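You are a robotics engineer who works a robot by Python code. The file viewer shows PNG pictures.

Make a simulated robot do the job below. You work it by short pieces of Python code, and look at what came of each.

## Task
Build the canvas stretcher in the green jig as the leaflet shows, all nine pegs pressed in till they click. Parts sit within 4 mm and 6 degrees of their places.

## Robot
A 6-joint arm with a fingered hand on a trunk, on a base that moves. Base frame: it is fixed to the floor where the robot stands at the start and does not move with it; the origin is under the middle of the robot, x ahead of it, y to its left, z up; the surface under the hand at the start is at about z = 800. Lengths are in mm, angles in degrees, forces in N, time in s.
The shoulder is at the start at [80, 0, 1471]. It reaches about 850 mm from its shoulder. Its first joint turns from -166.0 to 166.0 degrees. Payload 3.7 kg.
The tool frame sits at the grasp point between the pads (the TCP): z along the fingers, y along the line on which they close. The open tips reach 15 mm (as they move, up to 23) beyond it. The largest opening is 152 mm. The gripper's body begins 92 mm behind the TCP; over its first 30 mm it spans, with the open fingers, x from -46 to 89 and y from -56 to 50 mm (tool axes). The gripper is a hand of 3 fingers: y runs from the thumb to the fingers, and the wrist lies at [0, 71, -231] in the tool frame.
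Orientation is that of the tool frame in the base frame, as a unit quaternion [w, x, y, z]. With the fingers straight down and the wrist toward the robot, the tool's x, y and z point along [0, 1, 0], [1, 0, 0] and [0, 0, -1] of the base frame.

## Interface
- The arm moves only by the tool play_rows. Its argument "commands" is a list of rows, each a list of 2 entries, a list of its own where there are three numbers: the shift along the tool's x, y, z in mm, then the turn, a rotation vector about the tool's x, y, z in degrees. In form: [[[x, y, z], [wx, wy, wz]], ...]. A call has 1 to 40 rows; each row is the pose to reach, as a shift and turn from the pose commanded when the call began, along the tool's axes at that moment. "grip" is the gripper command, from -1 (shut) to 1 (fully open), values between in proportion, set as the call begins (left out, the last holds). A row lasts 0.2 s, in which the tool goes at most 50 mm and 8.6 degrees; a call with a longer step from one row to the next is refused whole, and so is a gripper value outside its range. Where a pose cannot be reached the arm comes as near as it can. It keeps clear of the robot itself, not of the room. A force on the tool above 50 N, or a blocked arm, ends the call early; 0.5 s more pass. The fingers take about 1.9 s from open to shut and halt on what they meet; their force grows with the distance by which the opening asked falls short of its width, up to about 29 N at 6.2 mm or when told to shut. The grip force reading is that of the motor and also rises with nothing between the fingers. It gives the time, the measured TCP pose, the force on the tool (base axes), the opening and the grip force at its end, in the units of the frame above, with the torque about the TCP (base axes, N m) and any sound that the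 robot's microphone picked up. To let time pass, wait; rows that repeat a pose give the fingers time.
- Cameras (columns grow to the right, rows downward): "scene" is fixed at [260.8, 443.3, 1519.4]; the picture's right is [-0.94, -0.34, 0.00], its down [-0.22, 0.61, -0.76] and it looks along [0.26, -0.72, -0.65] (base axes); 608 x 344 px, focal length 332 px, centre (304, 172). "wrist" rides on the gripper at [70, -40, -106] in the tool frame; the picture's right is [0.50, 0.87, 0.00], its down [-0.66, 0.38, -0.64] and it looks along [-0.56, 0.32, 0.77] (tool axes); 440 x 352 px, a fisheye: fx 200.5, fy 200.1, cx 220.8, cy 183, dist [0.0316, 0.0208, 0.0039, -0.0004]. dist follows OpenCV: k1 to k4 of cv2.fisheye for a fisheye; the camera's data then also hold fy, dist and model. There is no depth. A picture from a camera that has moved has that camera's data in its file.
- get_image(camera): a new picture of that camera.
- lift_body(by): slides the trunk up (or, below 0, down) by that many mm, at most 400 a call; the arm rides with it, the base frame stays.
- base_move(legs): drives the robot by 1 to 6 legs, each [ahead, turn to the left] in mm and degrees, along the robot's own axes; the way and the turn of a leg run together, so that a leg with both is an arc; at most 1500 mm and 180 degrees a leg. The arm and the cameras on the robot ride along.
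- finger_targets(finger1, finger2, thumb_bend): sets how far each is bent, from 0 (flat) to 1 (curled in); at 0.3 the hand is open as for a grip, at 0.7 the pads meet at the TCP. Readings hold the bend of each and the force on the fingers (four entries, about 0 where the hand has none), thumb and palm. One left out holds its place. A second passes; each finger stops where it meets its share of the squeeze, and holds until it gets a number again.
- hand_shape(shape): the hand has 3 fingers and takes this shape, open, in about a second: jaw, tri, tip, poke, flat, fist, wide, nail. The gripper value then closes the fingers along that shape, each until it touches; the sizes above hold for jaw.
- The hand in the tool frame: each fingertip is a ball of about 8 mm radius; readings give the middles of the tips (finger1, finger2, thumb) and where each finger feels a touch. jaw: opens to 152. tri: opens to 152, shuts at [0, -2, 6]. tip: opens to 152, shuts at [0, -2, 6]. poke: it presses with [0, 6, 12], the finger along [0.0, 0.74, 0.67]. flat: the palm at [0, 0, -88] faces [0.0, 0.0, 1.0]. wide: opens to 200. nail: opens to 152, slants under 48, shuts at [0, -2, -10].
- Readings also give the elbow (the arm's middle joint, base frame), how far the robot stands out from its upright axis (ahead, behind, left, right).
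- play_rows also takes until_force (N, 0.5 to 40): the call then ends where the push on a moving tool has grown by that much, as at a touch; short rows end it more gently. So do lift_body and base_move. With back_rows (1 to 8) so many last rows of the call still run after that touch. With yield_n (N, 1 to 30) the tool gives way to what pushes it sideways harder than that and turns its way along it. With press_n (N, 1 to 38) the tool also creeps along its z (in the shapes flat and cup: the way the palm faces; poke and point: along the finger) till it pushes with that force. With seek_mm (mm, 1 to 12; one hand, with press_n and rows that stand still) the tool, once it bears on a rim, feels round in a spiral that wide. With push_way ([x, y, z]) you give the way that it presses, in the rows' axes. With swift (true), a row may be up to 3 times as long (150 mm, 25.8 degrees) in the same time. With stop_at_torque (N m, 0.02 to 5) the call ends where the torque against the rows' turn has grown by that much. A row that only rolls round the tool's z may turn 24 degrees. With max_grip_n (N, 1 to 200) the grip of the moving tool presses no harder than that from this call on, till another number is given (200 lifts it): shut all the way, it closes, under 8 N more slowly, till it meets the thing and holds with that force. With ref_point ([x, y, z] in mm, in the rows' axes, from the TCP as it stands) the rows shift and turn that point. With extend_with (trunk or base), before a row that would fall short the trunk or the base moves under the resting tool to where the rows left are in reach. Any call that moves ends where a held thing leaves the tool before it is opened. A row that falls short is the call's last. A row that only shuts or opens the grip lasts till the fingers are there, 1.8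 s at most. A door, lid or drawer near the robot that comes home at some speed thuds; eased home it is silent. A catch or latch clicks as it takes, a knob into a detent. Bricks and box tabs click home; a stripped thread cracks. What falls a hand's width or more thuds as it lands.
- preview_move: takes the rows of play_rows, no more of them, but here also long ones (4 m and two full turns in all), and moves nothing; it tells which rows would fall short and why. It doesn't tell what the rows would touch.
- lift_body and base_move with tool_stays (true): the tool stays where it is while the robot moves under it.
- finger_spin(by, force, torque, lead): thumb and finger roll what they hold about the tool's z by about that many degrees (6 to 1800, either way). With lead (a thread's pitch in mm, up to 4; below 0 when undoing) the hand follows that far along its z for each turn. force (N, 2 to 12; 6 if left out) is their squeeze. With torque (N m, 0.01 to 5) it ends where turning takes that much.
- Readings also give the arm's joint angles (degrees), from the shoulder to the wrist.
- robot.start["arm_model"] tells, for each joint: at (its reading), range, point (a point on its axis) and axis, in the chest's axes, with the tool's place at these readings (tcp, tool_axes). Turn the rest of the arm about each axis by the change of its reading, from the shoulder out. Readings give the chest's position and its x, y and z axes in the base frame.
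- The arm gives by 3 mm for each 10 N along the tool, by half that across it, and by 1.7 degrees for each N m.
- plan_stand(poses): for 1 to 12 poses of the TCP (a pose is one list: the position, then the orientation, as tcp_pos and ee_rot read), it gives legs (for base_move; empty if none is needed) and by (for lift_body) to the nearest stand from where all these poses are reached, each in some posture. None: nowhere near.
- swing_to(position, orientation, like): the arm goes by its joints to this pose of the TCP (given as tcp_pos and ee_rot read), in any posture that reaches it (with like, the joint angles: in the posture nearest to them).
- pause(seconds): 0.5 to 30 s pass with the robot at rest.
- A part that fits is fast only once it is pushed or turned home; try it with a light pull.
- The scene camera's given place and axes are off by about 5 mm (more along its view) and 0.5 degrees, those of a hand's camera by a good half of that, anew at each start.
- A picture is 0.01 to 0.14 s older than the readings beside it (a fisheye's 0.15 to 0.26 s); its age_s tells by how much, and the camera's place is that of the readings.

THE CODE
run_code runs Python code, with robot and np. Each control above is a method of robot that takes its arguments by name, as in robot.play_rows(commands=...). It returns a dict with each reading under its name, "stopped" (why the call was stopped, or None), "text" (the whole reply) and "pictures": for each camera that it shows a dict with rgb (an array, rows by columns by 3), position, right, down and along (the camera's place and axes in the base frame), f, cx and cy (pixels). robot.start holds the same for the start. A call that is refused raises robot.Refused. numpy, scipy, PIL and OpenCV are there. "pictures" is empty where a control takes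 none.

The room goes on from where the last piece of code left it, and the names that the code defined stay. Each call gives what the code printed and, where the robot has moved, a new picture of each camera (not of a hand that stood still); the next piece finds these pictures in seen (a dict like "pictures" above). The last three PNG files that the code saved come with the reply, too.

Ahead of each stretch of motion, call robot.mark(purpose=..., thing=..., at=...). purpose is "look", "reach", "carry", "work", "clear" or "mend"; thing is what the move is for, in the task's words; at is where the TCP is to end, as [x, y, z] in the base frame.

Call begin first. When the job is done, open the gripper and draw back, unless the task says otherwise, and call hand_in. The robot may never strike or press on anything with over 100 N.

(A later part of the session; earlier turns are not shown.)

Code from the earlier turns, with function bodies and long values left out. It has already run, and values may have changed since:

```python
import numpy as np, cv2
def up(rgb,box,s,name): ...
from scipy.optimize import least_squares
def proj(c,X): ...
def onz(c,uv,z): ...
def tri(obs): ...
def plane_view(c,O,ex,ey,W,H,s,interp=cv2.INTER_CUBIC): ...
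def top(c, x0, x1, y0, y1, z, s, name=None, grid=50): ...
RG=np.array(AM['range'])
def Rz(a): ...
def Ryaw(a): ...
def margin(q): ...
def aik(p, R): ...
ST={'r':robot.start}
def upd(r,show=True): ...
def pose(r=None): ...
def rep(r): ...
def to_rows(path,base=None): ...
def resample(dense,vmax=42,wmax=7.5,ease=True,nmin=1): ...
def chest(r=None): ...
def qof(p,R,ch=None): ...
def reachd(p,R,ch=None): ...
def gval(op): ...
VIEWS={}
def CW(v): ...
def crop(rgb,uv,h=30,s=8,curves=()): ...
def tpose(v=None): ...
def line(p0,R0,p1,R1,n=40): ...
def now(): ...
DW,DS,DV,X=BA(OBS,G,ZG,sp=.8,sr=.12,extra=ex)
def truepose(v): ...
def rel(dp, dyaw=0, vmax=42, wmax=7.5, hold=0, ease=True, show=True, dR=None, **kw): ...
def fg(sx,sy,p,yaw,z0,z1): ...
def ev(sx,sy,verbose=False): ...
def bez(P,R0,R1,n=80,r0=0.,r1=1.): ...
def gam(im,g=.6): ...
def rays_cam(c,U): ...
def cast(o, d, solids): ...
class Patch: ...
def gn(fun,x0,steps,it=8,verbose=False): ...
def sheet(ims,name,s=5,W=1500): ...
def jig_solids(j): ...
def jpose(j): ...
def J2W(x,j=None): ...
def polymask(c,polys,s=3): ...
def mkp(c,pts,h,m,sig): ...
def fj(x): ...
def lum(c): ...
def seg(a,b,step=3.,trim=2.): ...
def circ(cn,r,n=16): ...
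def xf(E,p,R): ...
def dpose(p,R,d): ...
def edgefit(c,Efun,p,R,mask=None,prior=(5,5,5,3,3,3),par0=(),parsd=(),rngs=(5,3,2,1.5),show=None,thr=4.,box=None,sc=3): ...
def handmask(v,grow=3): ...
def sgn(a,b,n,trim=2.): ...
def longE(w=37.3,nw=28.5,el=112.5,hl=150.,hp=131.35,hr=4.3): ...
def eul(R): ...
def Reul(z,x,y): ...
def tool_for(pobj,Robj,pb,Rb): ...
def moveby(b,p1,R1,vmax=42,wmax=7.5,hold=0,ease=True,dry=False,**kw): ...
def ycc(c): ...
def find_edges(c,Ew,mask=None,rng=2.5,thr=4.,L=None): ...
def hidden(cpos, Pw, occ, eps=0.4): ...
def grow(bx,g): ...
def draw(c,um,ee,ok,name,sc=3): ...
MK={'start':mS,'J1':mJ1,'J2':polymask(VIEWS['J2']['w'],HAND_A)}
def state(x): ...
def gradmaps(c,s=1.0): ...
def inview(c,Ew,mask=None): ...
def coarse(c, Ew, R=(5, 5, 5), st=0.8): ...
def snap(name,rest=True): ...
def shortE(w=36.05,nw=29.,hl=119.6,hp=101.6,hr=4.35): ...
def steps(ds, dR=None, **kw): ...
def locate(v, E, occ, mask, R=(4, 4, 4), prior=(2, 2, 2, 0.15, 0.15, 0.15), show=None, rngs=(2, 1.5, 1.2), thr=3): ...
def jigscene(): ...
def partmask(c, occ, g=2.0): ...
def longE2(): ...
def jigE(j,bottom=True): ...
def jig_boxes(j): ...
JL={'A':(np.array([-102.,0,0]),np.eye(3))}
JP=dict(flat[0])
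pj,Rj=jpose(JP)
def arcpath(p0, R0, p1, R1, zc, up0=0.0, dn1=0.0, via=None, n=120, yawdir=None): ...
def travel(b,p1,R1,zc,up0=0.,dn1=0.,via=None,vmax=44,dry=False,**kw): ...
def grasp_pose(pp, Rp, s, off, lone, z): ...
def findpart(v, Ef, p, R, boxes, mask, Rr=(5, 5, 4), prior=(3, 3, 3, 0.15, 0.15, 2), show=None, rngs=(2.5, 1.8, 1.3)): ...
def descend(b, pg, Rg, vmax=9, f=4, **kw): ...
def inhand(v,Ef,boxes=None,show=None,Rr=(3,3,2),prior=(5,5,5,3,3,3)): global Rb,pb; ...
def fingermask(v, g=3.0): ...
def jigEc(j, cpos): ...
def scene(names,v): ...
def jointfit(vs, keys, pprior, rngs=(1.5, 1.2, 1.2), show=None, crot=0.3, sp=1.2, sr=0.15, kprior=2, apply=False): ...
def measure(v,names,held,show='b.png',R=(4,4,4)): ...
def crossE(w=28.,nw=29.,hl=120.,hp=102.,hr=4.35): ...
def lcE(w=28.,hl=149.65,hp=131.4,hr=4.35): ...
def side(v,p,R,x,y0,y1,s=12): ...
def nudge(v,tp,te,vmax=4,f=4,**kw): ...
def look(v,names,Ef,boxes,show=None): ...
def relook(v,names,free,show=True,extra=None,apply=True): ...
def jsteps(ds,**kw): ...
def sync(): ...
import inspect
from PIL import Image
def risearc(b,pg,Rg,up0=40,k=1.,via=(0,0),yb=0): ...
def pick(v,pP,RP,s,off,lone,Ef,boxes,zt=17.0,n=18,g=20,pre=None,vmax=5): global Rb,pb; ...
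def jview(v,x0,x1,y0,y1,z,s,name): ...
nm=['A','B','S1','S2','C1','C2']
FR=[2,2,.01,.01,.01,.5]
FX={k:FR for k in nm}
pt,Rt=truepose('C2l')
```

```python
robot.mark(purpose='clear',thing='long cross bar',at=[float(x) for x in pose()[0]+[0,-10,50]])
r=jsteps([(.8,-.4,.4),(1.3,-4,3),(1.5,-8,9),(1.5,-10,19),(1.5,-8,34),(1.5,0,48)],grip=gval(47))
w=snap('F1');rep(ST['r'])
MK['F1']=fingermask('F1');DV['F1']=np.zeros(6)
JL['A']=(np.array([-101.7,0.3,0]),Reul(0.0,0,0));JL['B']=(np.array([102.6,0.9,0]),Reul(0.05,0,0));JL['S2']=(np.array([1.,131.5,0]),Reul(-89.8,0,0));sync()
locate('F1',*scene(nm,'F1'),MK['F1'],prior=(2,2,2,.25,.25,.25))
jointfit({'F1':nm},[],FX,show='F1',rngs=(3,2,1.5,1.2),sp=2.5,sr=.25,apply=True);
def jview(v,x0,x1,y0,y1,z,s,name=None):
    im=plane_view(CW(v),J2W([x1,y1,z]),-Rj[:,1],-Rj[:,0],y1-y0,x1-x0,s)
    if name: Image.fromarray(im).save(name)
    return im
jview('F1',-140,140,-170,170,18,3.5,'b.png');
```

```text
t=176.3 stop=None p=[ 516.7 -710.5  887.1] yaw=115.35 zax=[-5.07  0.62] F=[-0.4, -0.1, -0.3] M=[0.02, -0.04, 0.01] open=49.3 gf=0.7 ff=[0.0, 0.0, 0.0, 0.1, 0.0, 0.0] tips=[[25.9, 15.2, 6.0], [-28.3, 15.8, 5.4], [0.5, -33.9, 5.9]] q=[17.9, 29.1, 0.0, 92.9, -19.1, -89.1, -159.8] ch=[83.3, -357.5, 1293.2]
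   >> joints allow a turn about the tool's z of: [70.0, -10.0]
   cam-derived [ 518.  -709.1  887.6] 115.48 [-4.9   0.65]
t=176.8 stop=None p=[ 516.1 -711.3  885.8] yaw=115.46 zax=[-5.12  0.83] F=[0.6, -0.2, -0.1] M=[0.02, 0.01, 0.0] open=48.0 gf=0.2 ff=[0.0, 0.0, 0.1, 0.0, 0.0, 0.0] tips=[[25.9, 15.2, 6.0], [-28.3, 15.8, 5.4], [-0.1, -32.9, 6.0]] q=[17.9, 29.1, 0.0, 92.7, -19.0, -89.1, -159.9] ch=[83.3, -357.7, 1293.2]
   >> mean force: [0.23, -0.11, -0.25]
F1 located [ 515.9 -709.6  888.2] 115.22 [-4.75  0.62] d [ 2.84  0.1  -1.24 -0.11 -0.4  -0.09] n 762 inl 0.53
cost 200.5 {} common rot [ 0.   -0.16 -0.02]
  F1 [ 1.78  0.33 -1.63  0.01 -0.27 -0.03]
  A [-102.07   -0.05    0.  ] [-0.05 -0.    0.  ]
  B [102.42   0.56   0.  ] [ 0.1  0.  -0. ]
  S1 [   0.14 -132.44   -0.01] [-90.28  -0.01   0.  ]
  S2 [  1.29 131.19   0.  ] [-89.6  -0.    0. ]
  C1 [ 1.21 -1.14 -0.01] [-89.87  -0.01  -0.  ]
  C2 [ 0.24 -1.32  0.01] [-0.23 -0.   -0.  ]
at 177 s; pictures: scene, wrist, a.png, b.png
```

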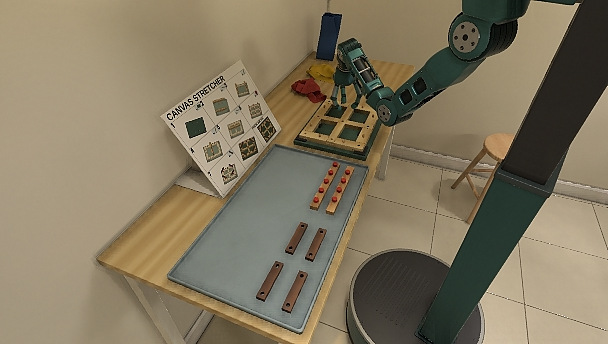

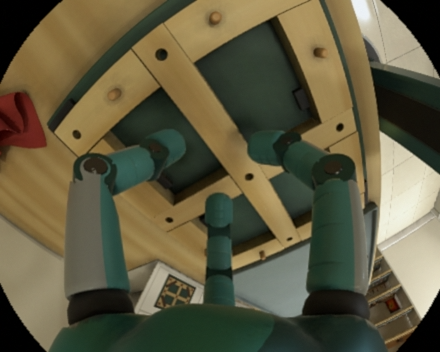

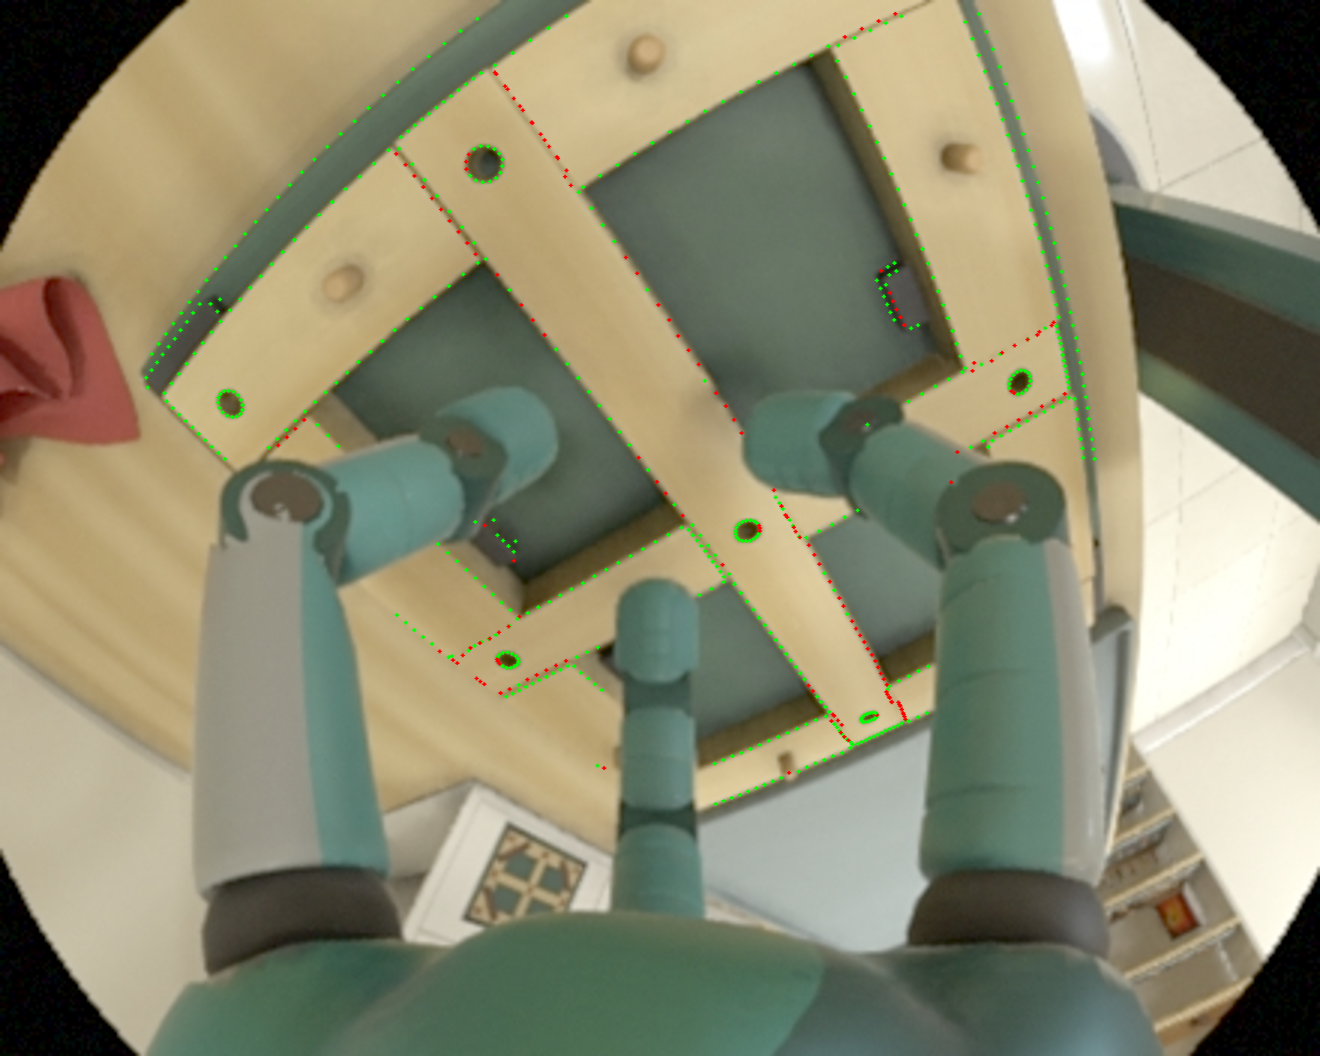

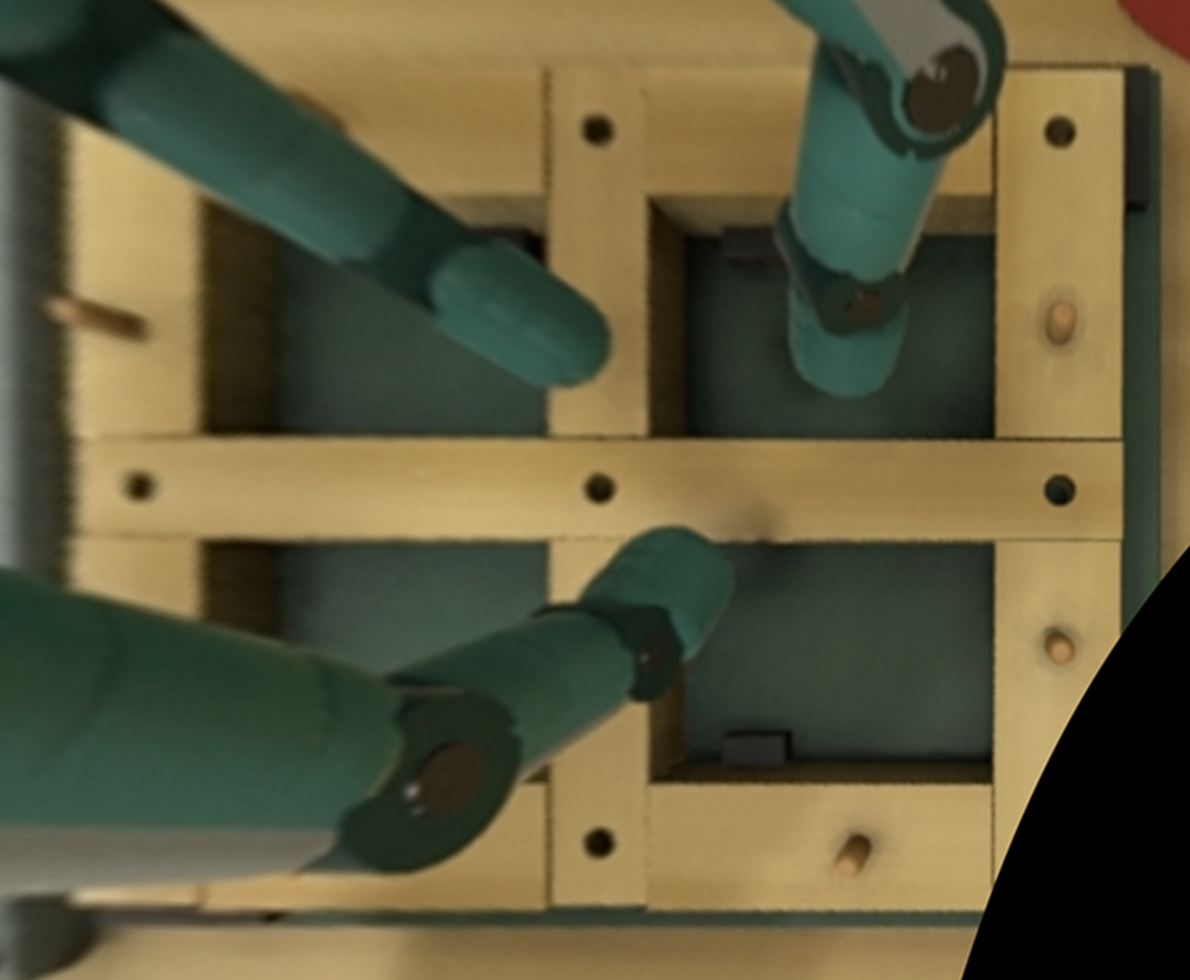

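```python
print(list(VIEWS))
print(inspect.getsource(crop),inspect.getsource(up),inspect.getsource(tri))
ims=[]
for v in('S1a','S2a','S2h','C1a'):
    if v in VIEWS:
        ims.append(top(CW(v),380,510,-460,-170,841,3.5,grid=50))
Image.fromarray(np.vstack(ims[:2])).save('a.png');Image.fromarray(np.vstack(ims[2:])).save('b.png')
im=VIEWS['S2h']['w']['rgb'][95:225,350:440];Image.fromarray(cv2.resize(im,None,fx=8,fy=8,interpolation=cv2.INTER_CUBIC)).save('c.png')
```

```text
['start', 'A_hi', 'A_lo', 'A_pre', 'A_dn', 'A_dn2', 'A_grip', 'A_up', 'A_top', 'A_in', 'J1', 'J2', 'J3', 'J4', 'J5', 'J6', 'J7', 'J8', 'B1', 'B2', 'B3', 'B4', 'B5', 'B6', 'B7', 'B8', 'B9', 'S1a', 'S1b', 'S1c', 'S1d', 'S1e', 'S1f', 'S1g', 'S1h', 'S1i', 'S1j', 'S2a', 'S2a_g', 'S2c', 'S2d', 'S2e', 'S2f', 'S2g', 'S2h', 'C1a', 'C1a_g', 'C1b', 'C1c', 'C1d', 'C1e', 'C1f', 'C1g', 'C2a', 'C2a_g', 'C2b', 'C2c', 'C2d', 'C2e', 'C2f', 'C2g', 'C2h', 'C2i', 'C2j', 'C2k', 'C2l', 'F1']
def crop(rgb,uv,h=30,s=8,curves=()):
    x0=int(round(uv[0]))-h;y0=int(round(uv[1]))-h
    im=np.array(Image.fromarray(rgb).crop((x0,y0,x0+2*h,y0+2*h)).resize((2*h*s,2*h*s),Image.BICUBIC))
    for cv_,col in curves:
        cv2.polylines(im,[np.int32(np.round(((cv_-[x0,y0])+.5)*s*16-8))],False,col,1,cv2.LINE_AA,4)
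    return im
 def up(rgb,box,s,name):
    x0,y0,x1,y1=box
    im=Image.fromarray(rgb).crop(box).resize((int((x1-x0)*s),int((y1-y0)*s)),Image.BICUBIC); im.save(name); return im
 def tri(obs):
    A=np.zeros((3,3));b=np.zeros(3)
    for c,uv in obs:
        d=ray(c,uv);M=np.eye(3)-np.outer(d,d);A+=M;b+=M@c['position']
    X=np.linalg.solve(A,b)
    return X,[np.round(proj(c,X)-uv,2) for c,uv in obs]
at 177 s; pictures: a.png, b.png, c.png
```

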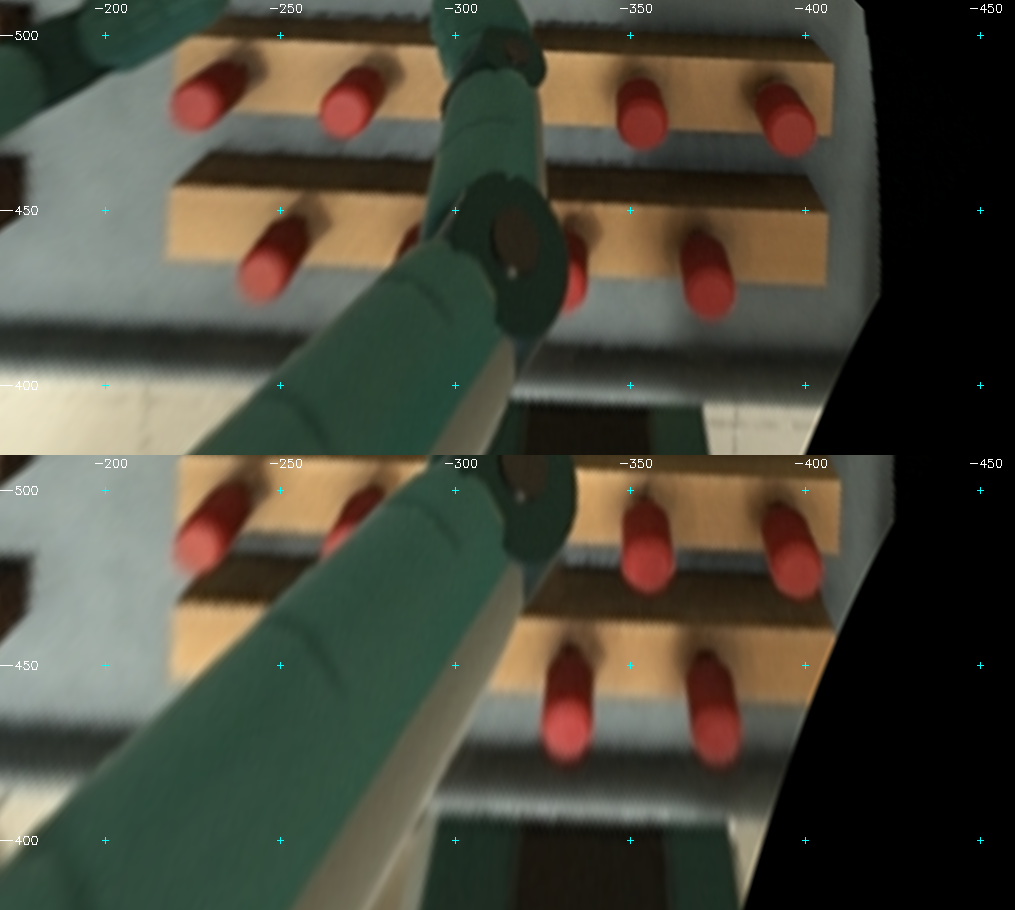

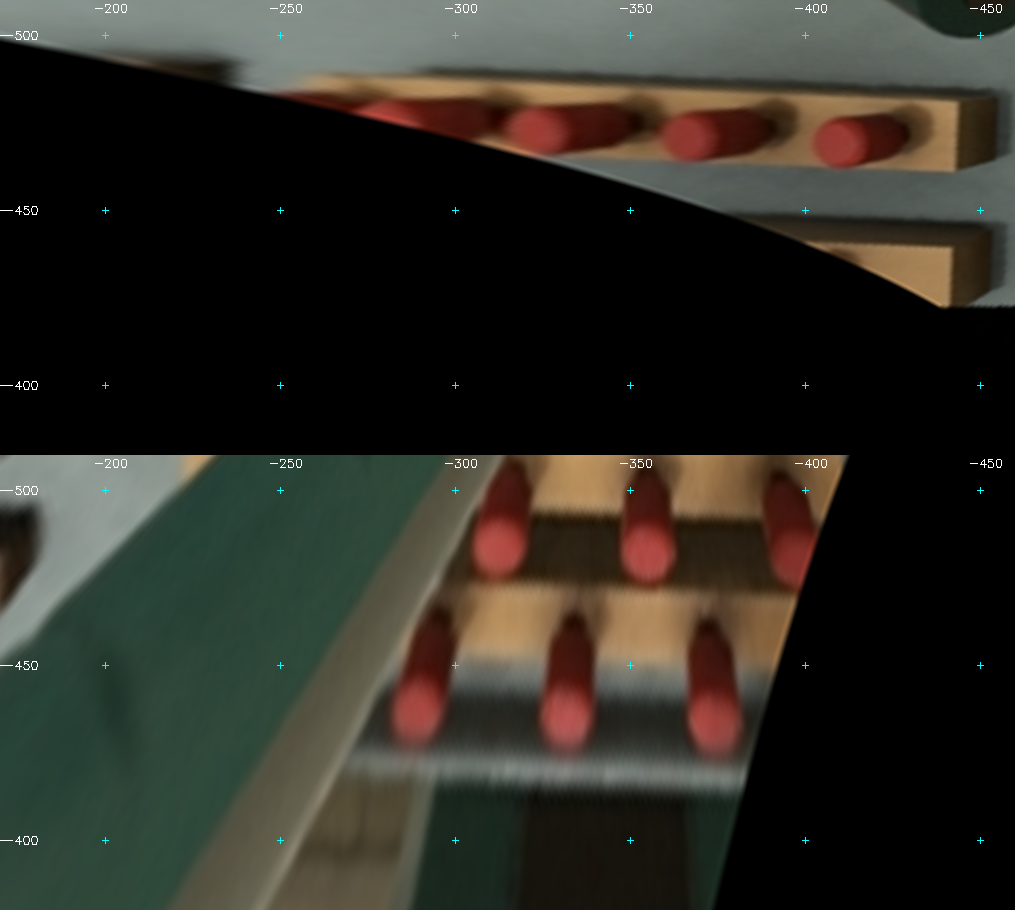

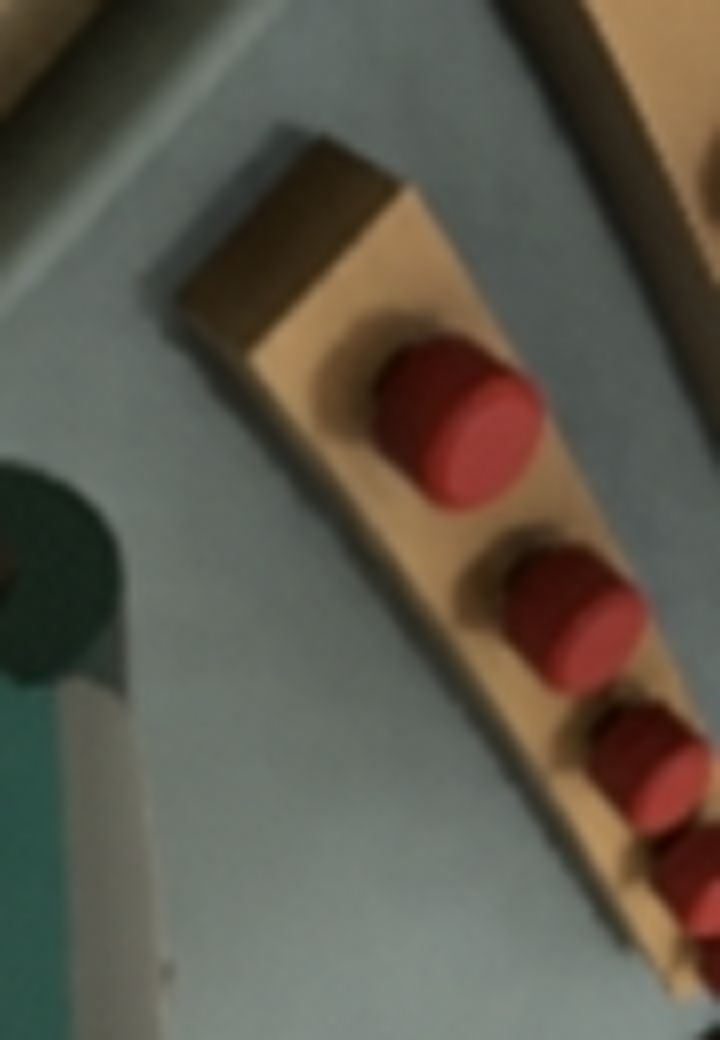

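```python
def ob(v,col,row): 
    X=np.array([510-row/3.5,-170-col/3.5,841.]);return (CW(v),proj(CW(v),X))
O={'f5':[ob('S1a',792,132),ob('S2a',798,120),ob('S2h',839,142)],'f4':[ob('S1a',642,125),ob('S2a',648,113),ob('S2h',689,136),ob('C1a',648,98)],
   'f3':[ob('S2h',536,130),ob('C1a',498,93)],'n4':[ob('S1a',711,295),ob('S2a',717,286),ob('C1a',716,272)],
   'rackcorner':[ob('S1a',833,66),ob('S2a',840,26),ob('S2h',958,101)]}
for k,o in O.items():
    X,res=tri(o);print(k,np.round(X,1),res)
for k,o in {'f1':ob('S1a',195,107),'f2':ob('S1a',343,115),'n1':ob('S1a',260,280),'n2':ob('C1a',417,260),'n3':ob('S2a',567,281)}.items(): print(k,np.round(onz(*o,848),1))
```

```text
f5 [ 467.6 -400.   834.8] [array([ 0.36, -1.34]), array([-0.73,  0.45]), array([ 0.72, -0.11])]
f4 [ 469.7 -355.   834.8] [array([ 0.48, -1.37]), array([-0.69,  0.39]), array([ 0.23, -0.12]), array([0.02, 0.43])]
f3 [ 472.  -310.1  835.1] [array([-0.24, -0.1 ]), array([0.07, 0.24])]
n4 [ 418.  -375.7  834.9] [array([ 0.78, -0.63]), array([-0.67,  0.33]), array([-0.01,  0.13])]
rackcorner [ 478.5 -420.5  820.6] [array([-0.17, -2.13]), array([-0.44,  1.15]), array([ 0.69, -0.41])]
f1 [ 484.8 -232.5  848. ]
f2 [ 482.7 -272.3  848. ]
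n1 [ 438.3 -250.   848. ]
n2 [ 451.6 -292.8  848. ]
n3 [ 442.  -332.7  848. ]
at 177 s; pictures: none, as the robot has not moved
```

```python
ax=np.array([2.15,45.0,0]);PEG={}
for i in range(5): PEG['f%d'%(5-i)]=np.array([467.6,-400.,834.8])+i*ax
for i in range(4): PEG['n%d'%(4-i)]=np.array([418.0,-375.7,834.8])+i*ax
HOLES={(i,j):J2W([102*i,131.5*j,18]) for i in(-1,0,1) for j in(-1,0,1)}
c,C=chest();print(c)
for yaw in(88,100,112):
    R=Ryaw(yaw);out=[]
    for k,P in list(PEG.items())+list(HOLES.items()):
        ms=[]
        for z in(836,890):
            q=qof(np.r_[P[:2],z],R);ms.append(-99 if q is None else margin(q))
        out.append((k,round(min(ms))))
    print(yaw,out)
q=qof(np.r_[PEG['n4'][:2],836],Ryaw(100));print(np.round(q))
q=qof(np.r_[PEG['n1'][:2],836],Ryaw(100));print(np.round(q))
print(ST['r']['elbow'])
```

```text
[  83.3 -357.7 1293.2]
88 [('f5', -14), ('f4', -18), ('f3', -21), ('f2', -24), ('f1', -26), ('n4', -19), ('n3', -24), ('n2', -27), ('n1', -30), ((-1, -1), 23), ((-1, 0), 11), ((-1, 1), -2), ((0, -1), 28), ((0, 0), 14), ((0, 1), 1), ((1, -1), -99), ((1, 0), 21), ((1, 1), 9)]
100 [('f5', -8), ('f4', -12), ('f3', -15), ('f2', -18), ('f1', -20), ('n4', -13), ('n3', -17), ('n2', -21), ('n1', -24), ((-1, -1), 12), ((-1, 0), 15), ((-1, 1), 3), ((0, -1), 23), ((0, 0), 18), ((0, 1), 6), ((1, -1), 32), ((1, 0), 26), ((1, 1), 14)]
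112 [('f5', -2), ('f4', -6), ('f3', -9), ('f2', -12), ('f1', -14), ('n4', -7), ('n3', -11), ('n2', -15), ('n1', -18), ((-1, -1), 1), ((-1, 0), 10), ((-1, 1), 8), ((0, -1), 11), ((0, 0), 19), ((0, 1), 11), ((1, -1), 23), ((1, 0), 29), ((1, 1), 19)]
[ -37.   -2.    0.  126.  -47. -120. -108.]
[ -60.    9.    0.  112.  -49. -132.  -90.]
[313.4, -502.7, 1011.2]
at 177 s; pictures: none, as the robot has not moved
```

```python
def yawrange(P,ch,zs=(836,882),mm=5,ys=range(40,200,4)):
    ok=[]
    for y in ys:
        R=Ryaw(y);good=True
        for z in zs:
            p=np.r_[P[:2],z];q=qof(p,R,ch)
            if q is None or margin(q)<mm or reachd(p,R,ch)>600: good=False;break
        if good: ok.append(y)
    return (ok[0],ok[-1]) if ok else None
for zc in(1293,1340,1370,1400):
    ch=(np.r_[c[:2],zc],C)
    print(zc,{k:yawrange(PEG[k],ch) for k in('f5','f1','n4','n1')},{k:yawrange(P,ch) for k,P in HOLES.items()})
```

```text
1293 {'f5': (124, 196), 'f1': (148, 192), 'n4': (136, 144), 'n1': (156, 192)} {(-1, -1): (44, 196), (-1, 0): (72, 192), (-1, 1): (104, 196), (0, -1): (40, 196), (0, 0): (68, 196), (0, 1): (96, 196), (1, -1): (100, 176), (1, 0): (44, 196), (1, 1): (80, 196)}
1340 {'f5': (108, 196), 'f1': (136, 192), 'n4': (120, 196), 'n1': (140, 196)} {(-1, -1): (40, 196), (-1, 0): (60, 196), (-1, 1): (84, 196), (0, -1): (44, 196), (0, 0): (56, 196), (0, 1): (84, 196), (1, -1): None, (1, 0): (64, 196), (1, 1): (68, 196)}
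1370 {'f5': (100, 196), 'f1': (128, 196), 'n4': (108, 196), 'n1': (132, 196)} {(-1, -1): (40, 196), (-1, 0): (52, 196), (-1, 1): (76, 196), (0, -1): (60, 196), (0, 0): (48, 196), (0, 1): (76, 196), (1, -1): None, (1, 0): (76, 196), (1, 1): (52, 196)}
1400 {'f5': (92, 196), 'f1': (120, 196), 'n4': (100, 196), 'n1': (124, 196)} {(-1, -1): (40, 196), (-1, 0): (44, 196), (-1, 1): (68, 196), (0, -1): (76, 184), (0, 0): (40, 196), (0, 1): (64, 196), (1, -1): None, (1, 0): (92, 196), (1, 1): (64, 196)}
at 177 s; pictures: none, as the robot has not moved
```

```python
def qfam(p,R,ch=None):
    c,C=ch or chest()
    for q in aik(C.T@(p-c),C.T@R):
        if q[5]<0 and q[6]<0 and q[3]>0 and q[4]<20: return q
def yawrange(P,ch,zs=(836,882),mm=5,ys=range(20,200,2)):
    ok=[]
    for y in ys:
        R=Ryaw(y);good=True
        for z in zs:
            p=np.r_[P[:2],z];q=qfam(p,R,ch)
            if q is None or margin(q)<mm or reachd(p,R,ch)>598: good=False;break
        if good: ok.append(y)
    return (ok[0],ok[-1]) if ok else None
ch=chest()
YP={k:yawrange(PEG[k],ch) for k in PEG};YH={k:yawrange(P,ch,zs=(848,885)) for k,P in HOLES.items()}
print(YP);print(YH)
print(np.round(qfam(np.r_[PEG['n1'][:2],836],Ryaw(165))),np.round(qfam(np.r_[PEG['f1'][:2],836],Ryaw(155))),np.round(qfam(np.r_[PEG['f5'][:2],836],Ryaw(130))))
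print(RG)
```

```text
{'f5': (124, 162), 'f4': (132, 170), 'f3': (140, 178), 'f2': (144, 186), 'f1': (148, 192), 'n4': (134, 146), 'n3': (144, 166), 'n2': (150, 186), 'n1': (156, 194)}
{(-1, -1): (42, 106), (-1, 0): (74, 118), (-1, 1): (102, 136), (0, -1): (28, 118), (0, 0): (68, 128), (0, 1): (96, 142), (1, -1): (96, 126), (1, 0): (46, 136), (1, 1): (80, 148)}
[ -59.   -3.    0.  126.  -32.  -96. -137.] [ -57.    7.    0.  114.  -35.  -99. -130.] [ -28.   -1.    0.  125.  -34.  -98. -134.]
[[-164.  164.]
 [ -66.  124.]
 [   0.    0.]
 [   2.  147.]
 [-164.  164.]
 [-115.   55.]
 [-172.  172.]]
at 177 s; pictures: none, as the robot has not moved
```

```python
def check(path,ch=None,quiet=False):
    m=99;dm=0
    for p,R in path:
        q=qfam(p,R,ch);dm=max(dm,reachd(p,R,ch));m=min(m,-99 if q is None else margin(q))
    if not quiet: print('rows',len(path),'min joint margin %.1f'%m,'max reach %.1f'%dm)
    return m,dm
def bestpath(b,p1,R1,zc,up0=0.,dn1=0.,vmax=44,need=4):
    best=None
    for yb in(0,5,-5,10,-10,15,-15,20):
        d=arcpath(*b,p1,R1,zc,up0,dn1);n=len(d)
        a0=np.array(b[0][:2]);D=np.linalg.norm(p1[:2]-a0)
        d=[(p,Rz(yb*np.sin(np.pi*min(1,np.linalg.norm(p[:2]-a0)/D)))@R) for p,R in d]
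        path=resample(d,vmax,7.5);m,dm=check(path,quiet=True)
        if best is None or m>best[0]: best=(m,dm,path,yb)
        if m>=need: break
    print('rows',len(best[2]),'margin %.1f reach %.1f bulge %d'%(best[0],best[1],best[3]));return best[2]
def run(path,b,**kw):
    rows=to_rows(path,b);pv=robot.preview_move(commands=rows)
    if 'every row is in reach' not in pv['text']: print(pv['text']);raise RuntimeError('short')
    return upd(robot.play_rows(commands=rows,**kw))
b=tpose('F1');p1=np.r_[PEG['f1'][:2],860];R1=Ryaw(155)
path=bestpath(b,p1,R1,885)
robot.mark(purpose='reach',thing='first red peg',at=[float(p1[0]),float(p1[1]),837.])
r=run(path,b,grip=gval(30))
w=snap('P1a');DV['P1a']=np.zeros(6);rep(ST['r'])
def cyl(P,r,h,R=np.eye(3),n=40):
    a=np.linspace(0,2*np.pi,n,endpoint=False);ring=np.c_[np.cos(a),np.sin(a),0*a]*r
    return P+ring@R.T,P+(ring-[0,0,h])@R.T
def cylcurves(c,P,r,h,R=np.eye(3),col=(0,255,0)):
    t,bm=cyl(P,r,h,R);ut,ub=proj(c,t),proj(c,bm)
    hull=cv2.convexHull(np.vstack([ut,ub]).astype(np.float32))[:,0]
    return [(np.vstack([ut,ut[:1]]),col),(np.vstack([hull,hull[:1]]),col)]
c=CW('P1a');Image.fromarray(crop(c['rgb'],proj(c,PEG['f1']),50,10,cylcurves(c,PEG['f1'],7.5,12))).save('a.png')
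```

```text
rows 14 margin 8.3 reach 462.3 bulge 0
t=180.1 stop=None p=[ 474.  -220.   860.2] yaw=155.00 zax=[ 0.06 -0.1 ] F=[-0.2, -1.1, 0.9] M=[0.01, -0.01, 0.02] open=31.6 gf=0.2 ff=[0.1, 0.0, 0.0, 0.0, 0.0, 0.0] tips=[[20.2, 12.1, 6.0], [-21.3, 11.8, 6.0], [-0.3, -22.9, 6.3]] q=[-57.4, 8.8, 0.0, 118.0, -36.1, -102.9, -133.2] ch=[83.3, -357.8, 1293.2]
   >> joints allow a turn about the tool's z of: [20.0, -40.0]
t=180.6 stop=None p=[ 473.9 -219.8  860.2] yaw=155.00 zax=[ 0.06 -0.1 ] F=[0.1, 0.6, -0.6] M=[0.0, 0.02, 0.02] open=31.6 gf=0.1 ff=[0.0, 0.1, 0.0, 0.0, 0.0, 0.1] tips=[[20.2, 12.1, 6.0], [-21.3, 11.8, 6.0], [-0.3, -22.9, 6.3]] q=[-57.3, 8.7, 0.0, 118.0, -36.0, -102.9, -133.1] ch=[83.3, -357.7, 1293.2]
   >> mean force: [-0.08, 0.21, 0.15]
at 181 s; pictures: scene, wrist, a.png
```

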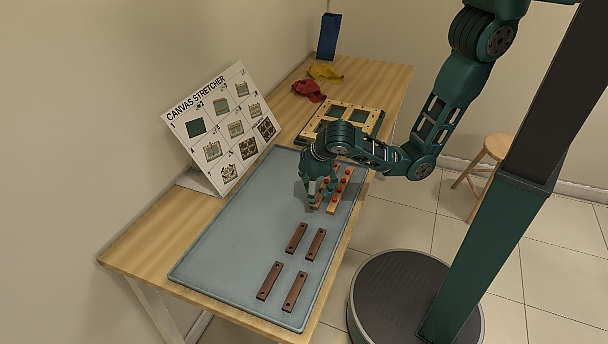

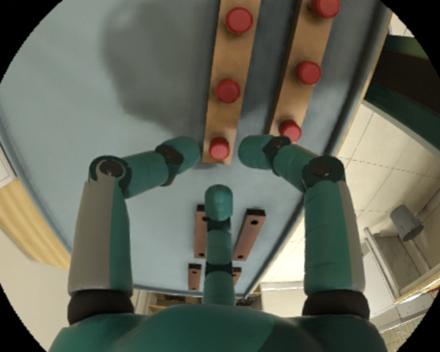

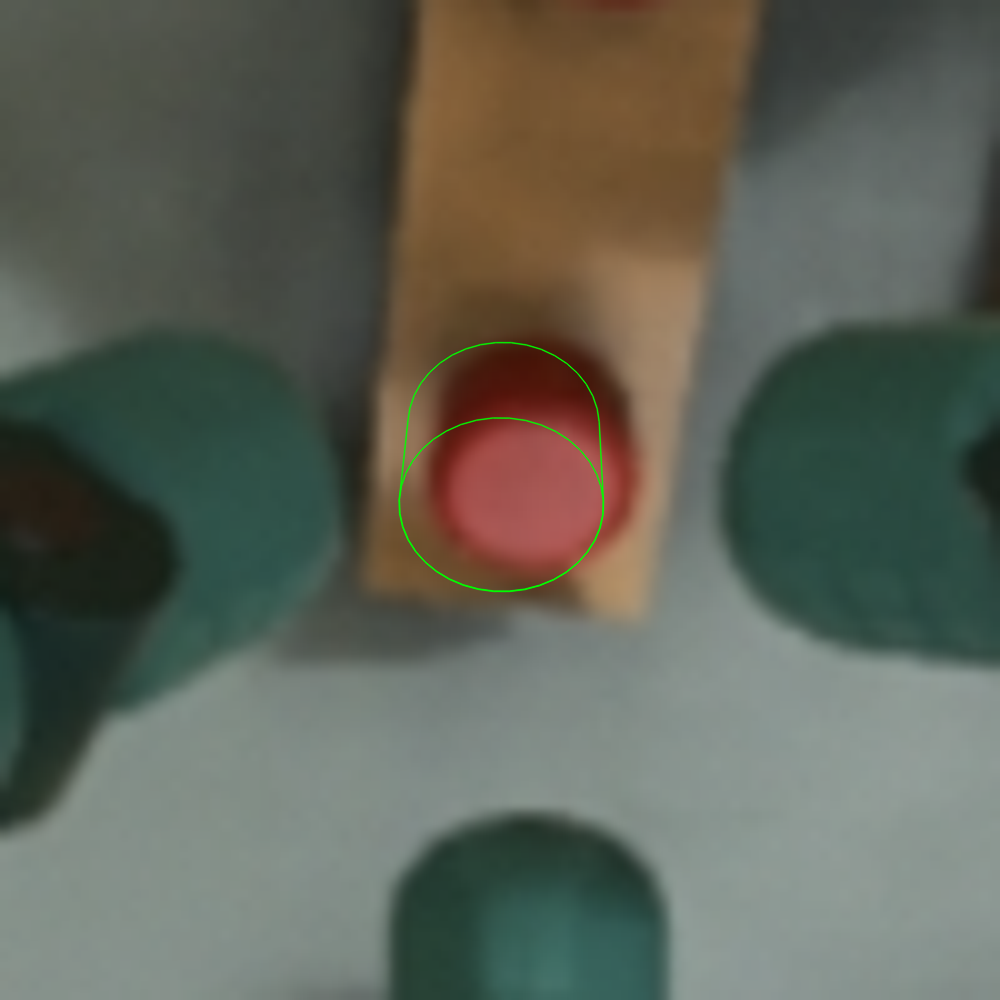

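```python
from scipy.ndimage import map_coordinates
PG=dict(r=7.5,h=12.,ch=1.1)
def redness(c):
    a=c['rgb'].astype(np.float32);a=(a/255)**1.0
    return (a[...,0]-1.0*a[...,1]-0.6*np.maximum(a[...,1]-a[...,2],0)*2)/(a.sum(2)+.08)
def headpts(P,R,g,n=48):
    a=np.linspace(0,2*np.pi,n,endpoint=False);u=np.c_[np.cos(a),np.sin(a),0*a]
    X=np.vstack([u*(g['r']-g['ch']),u*g['r']-[0,0,g['ch']],u*g['r']-[0,0,g['h']]])
    return P+X@R.T
def support(c,X,dirs):
    return (proj(c,X)@dirs.T).max(0)
def hullsamples(c,X,n=40):
    u=proj(c,X);h=cv2.convexHull(u.astype(np.float32))[:,0].astype(float);h=np.vstack([h,h[:1]])
    L=np.r_[0,np.cumsum(np.linalg.norm(np.diff(h,axis=0),axis=1))];s=(np.arange(n)+.5)/n*L[-1]
    f=lambda s:np.c_[np.interp(s%L[-1],L,h[:,0]),np.interp(s%L[-1],L,h[:,1])]
    p=f(s);t=f(s+.6)-f(s-.6);t/=np.linalg.norm(t,axis=1)[:,None];nn=np.c_[t[:,1],-t[:,0]]
    nn*=np.sign(((p-p.mean(0))*nn).sum(1))[:,None];return p,nn
def rededges(c,p,nn,rng,mask=None,RM=None):
    RM=redness(c) if RM is None else RM
    d=np.arange(-rng-1.5,rng+1.51,.25);S=p[:,None]+d[None,:,None]*nn[:,None]
    V=map_coordinates(RM,[S[...,1],S[...,0]],order=3,mode='nearest')
    G=-(V[:,8:]-V[:,:-8]);dd=d[4:-4];i=G[:,2:-2].argmax(1)+2;k=np.arange(len(p))
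    a,b,cc=G[k,i-1],G[k,i],G[k,i+1];den=np.minimum(a-2*b+cc,-1e-9);off=dd[i]+.25*np.clip(.5*(a-cc)/den,-1,1)
    u=p+off[:,None]*nn;ok=(b>.07)&(u[:,0]>2)&(u[:,0]<437)&(u[:,1]>2)&(u[:,1]<349)
    if mask is not None:
        o=u+1.5*nn;ok&=mask[np.clip(np.round(o[:,1]).astype(int),0,351),np.clip(np.round(o[:,0]).astype(int),0,439)]
    return u,ok
def fitheads(c,Ps,mask,fitg=False,zprior=1.5,rngs=(5,3,1.5),show=None,indiv=1.0):
    n=len(Ps);Ps=np.array(Ps,float);RM=redness(c);x=np.zeros(3+2*n+2)
    def st(x):
        g=dict(PG)
        if fitg: g['r']+=x[-2];g['h']+=x[-1]
        return Ps+x[:3]+np.c_[x[3:3+2*n].reshape(n,2),np.zeros(n)],g
    for rng in rngs:
        Q,g=st(x);F=[]
        for P in Q:
            p,nn=hullsamples(c,headpts(P,np.eye(3),g));u,ok=rededges(c,p,nn,rng,mask,RM);F.append((u[ok],nn[ok]))
        def f(x):
            Q,g=st(x)
            return np.concatenate([(support(c,headpts(P,np.eye(3),g),nn)-(u*nn).sum(1))/.3 for P,(u,nn) in zip(Q,F)]+[x[:3]/[4,4,zprior],x[3:3+2*n]/indiv,x[-2:]/2])
        s=least_squares(f,x,loss='soft_l1');x=s.x
    Q,g=st(x);print('shift',np.round(x[:3],2),'each',np.round(x[3:3+2*n],1),{k:round(v,2) for k,v in g.items()},'n',[len(u) for u,_ in F],'rms %.2f'%(np.sqrt(np.mean(s.fun**2))*.3))
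    if show:
        ims=[]
        for P,(u,nn) in zip(Q,F):
            p,_=hullsamples(c,headpts(P,np.eye(3),g));t,_=cyl(P,g['r']-g['ch'],0);t=proj(c,t)
            ims.append(crop(c['rgb'],proj(c,P),22,7,[(np.vstack([p,p[:1]]),(0,255,0)),(np.vstack([t,t[:1]]),(0,255,255))]))
        Image.fromarray(np.hstack(ims)).save(show)
    return Q,g
m=handmask('P1a',1)
ks=['f1','f2','f3','n2']
Q,g=fitheads(CW('P1a'),[PEG[k] for k in ks],m,fitg=True,show='a.png',indiv=.4);print(np.round(Q,1))
Image.fromarray(np.uint8(np.clip(redness(CW('P1a'))*400+60,0,255))).resize((1320,1056)).save('b.png')
```

```text
shift [-1.68 -0.38 -1.09] each [-0.5  0.1 -0.1  0.   0.1 -0.1  0.7 -0. ] {'r': np.float64(7.49), 'h': np.float64(9.4), 'ch': 1.1} n [40, 40, 40, 40] rms 0.39
[[ 474.  -220.2  833.7]
 [ 472.2 -265.4  833.7]
 [ 470.3 -310.5  833.7]
 [ 421.3 -286.1  833.7]]
at 181 s; pictures: a.png, b.png
```

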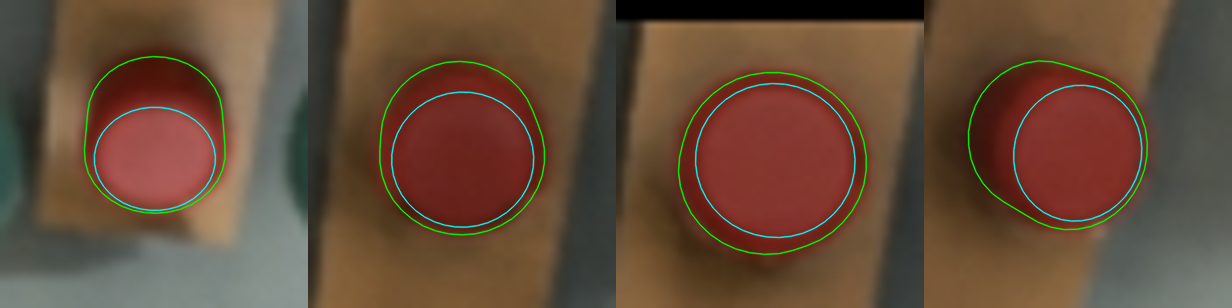

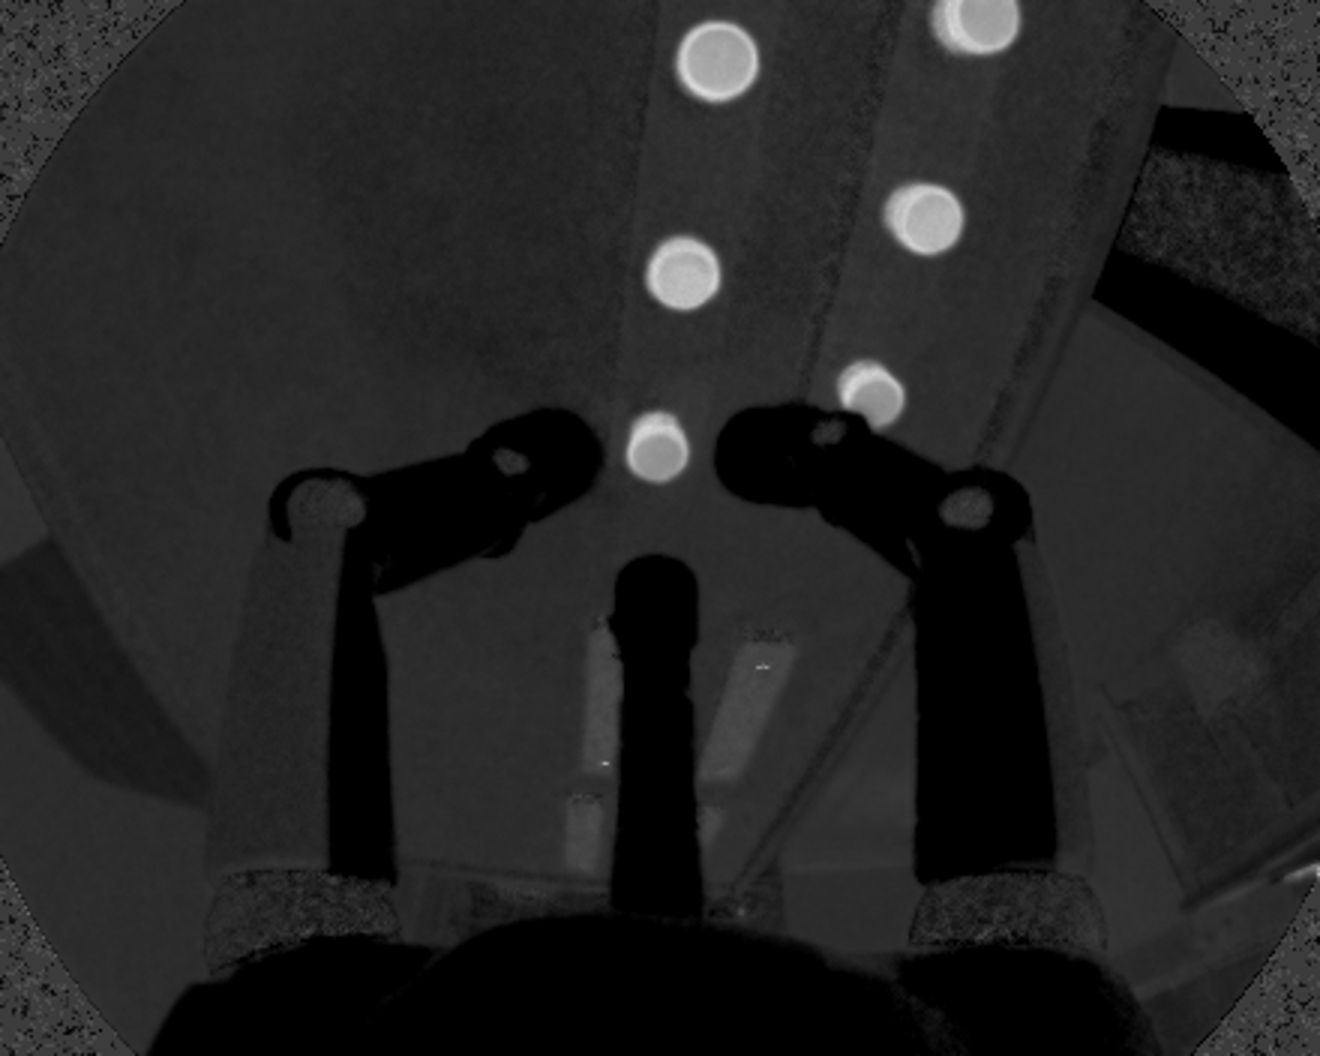

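```python
PG.update(r=7.5,h=9.6)
pg=Q[0]+[0,0,2.6];b=tpose('P1a');print(b[0],pg)
r=descend(b,pg,Ryaw(155),vmax=5,f=3)
if r['stopped'] is None:
    w=snap('P1b');rep(ST['r']);DV['P1b']=np.zeros(6)
    Q2,g=fitheads(CW('P1b'),[Q[0],Q[1]],handmask('P1b',1),show='a.png',indiv=.3)
    pt,Rt=tpose('P1b');print('peg top in tool',np.round(Rt.T@(Q2[0]-pt),2))
```

```text
[ 474.07182432 -219.14797538  858.59817642] [ 474.01878127 -220.24773114  836.30938036]
t=182.0 stop=None p=[ 474.4 -222.7  837.1] yaw=155.00 zax=[0. 0.] F=[0.1, -0.8, -0.4] M=[-0.01, 0.02, 0.0] open=31.6 gf=0.0 ff=[0.0, 0.0, 0.1, 0.0, 0.0, 0.1] tips=[[20.2, 12.1, 6.0], [-21.3, 11.8, 6.0], [-0.3, -22.9, 6.3]] q=[-57.0, 7.0, 0.0, 115.2, -35.3, -99.0, -130.7] ch=[83.3, -357.7, 1293.2]
   >> joints allow a turn about the tool's z of: [30.0, -40.0]
   cam-derived [ 474.3 -221.5  838.4] 155.14 [-0.06 -0.09]
t=182.5 stop=None p=[ 474.5 -222.8  837.2] yaw=155.00 zax=[ 0.06 -0.1 ] F=[-0.1, -0.4, 0.9] M=[-0.01, -0.03, -0.03] open=31.6 gf=0.1 ff=[0.0, 0.1, 0.1, 0.0, 0.0, 0.0] tips=[[20.2, 12.1, 6.0], [-21.3, 11.8, 6.0], [-0.3, -22.9, 6.3]] q=[-57.0, 6.9, 0.0, 115.2, -35.3, -99.0, -130.7] ch=[83.3, -357.7, 1293.2]
   >> mean force: [-0.4, -0.15, 0.18]
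shift [-0.41  0.37  0.39] each [-0.   0.1  0.  -0.1] {'r': 7.5, 'h': 9.6, 'ch': 1.1} n [40, 40] rms 0.65
peg top in tool [-1.29  1.48  4.49]
at 183 s; pictures: scene, wrist, a.png
```

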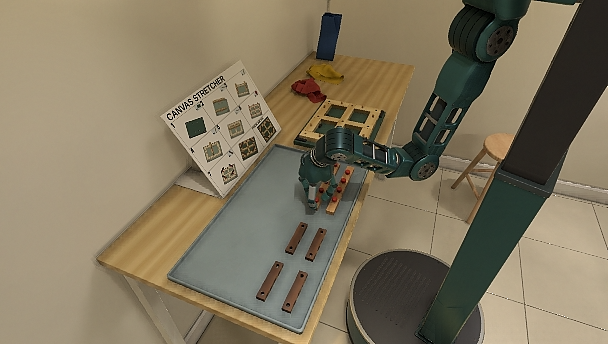

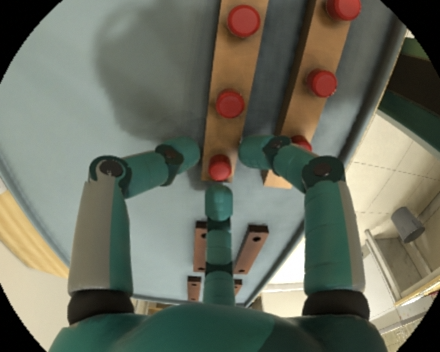

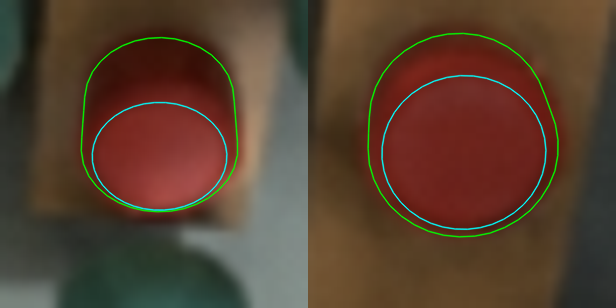

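```python
c=CW('P1b');u=proj(c,Q2[0])
p,_=hullsamples(c,headpts(Q2[0],np.eye(3),PG))
a=crop(c['rgb'],u,25,14,[(np.vstack([p,p[:1]]),(0,255,0))])
rm=np.repeat(np.uint8(np.clip(redness(c)*400+60,0,255))[...,None],3,2)
b_=crop(rm,u,25,14,[(np.vstack([p,p[:1]]),(0,255,0))])
Image.fromarray(np.hstack([gam(a) if False else a,b_])).save('a.png')
# triangulate the top centres over the two views
print(tpose('P1a')[0],tpose('P1b')[0],pose()[0])
```

```text
[ 474.07182432 -219.14797538  858.59817642] [ 474.39377617 -221.60995576  838.5881437 ] [ 474.5 -222.8  837.2]
at 183 s; pictures: a.png
```

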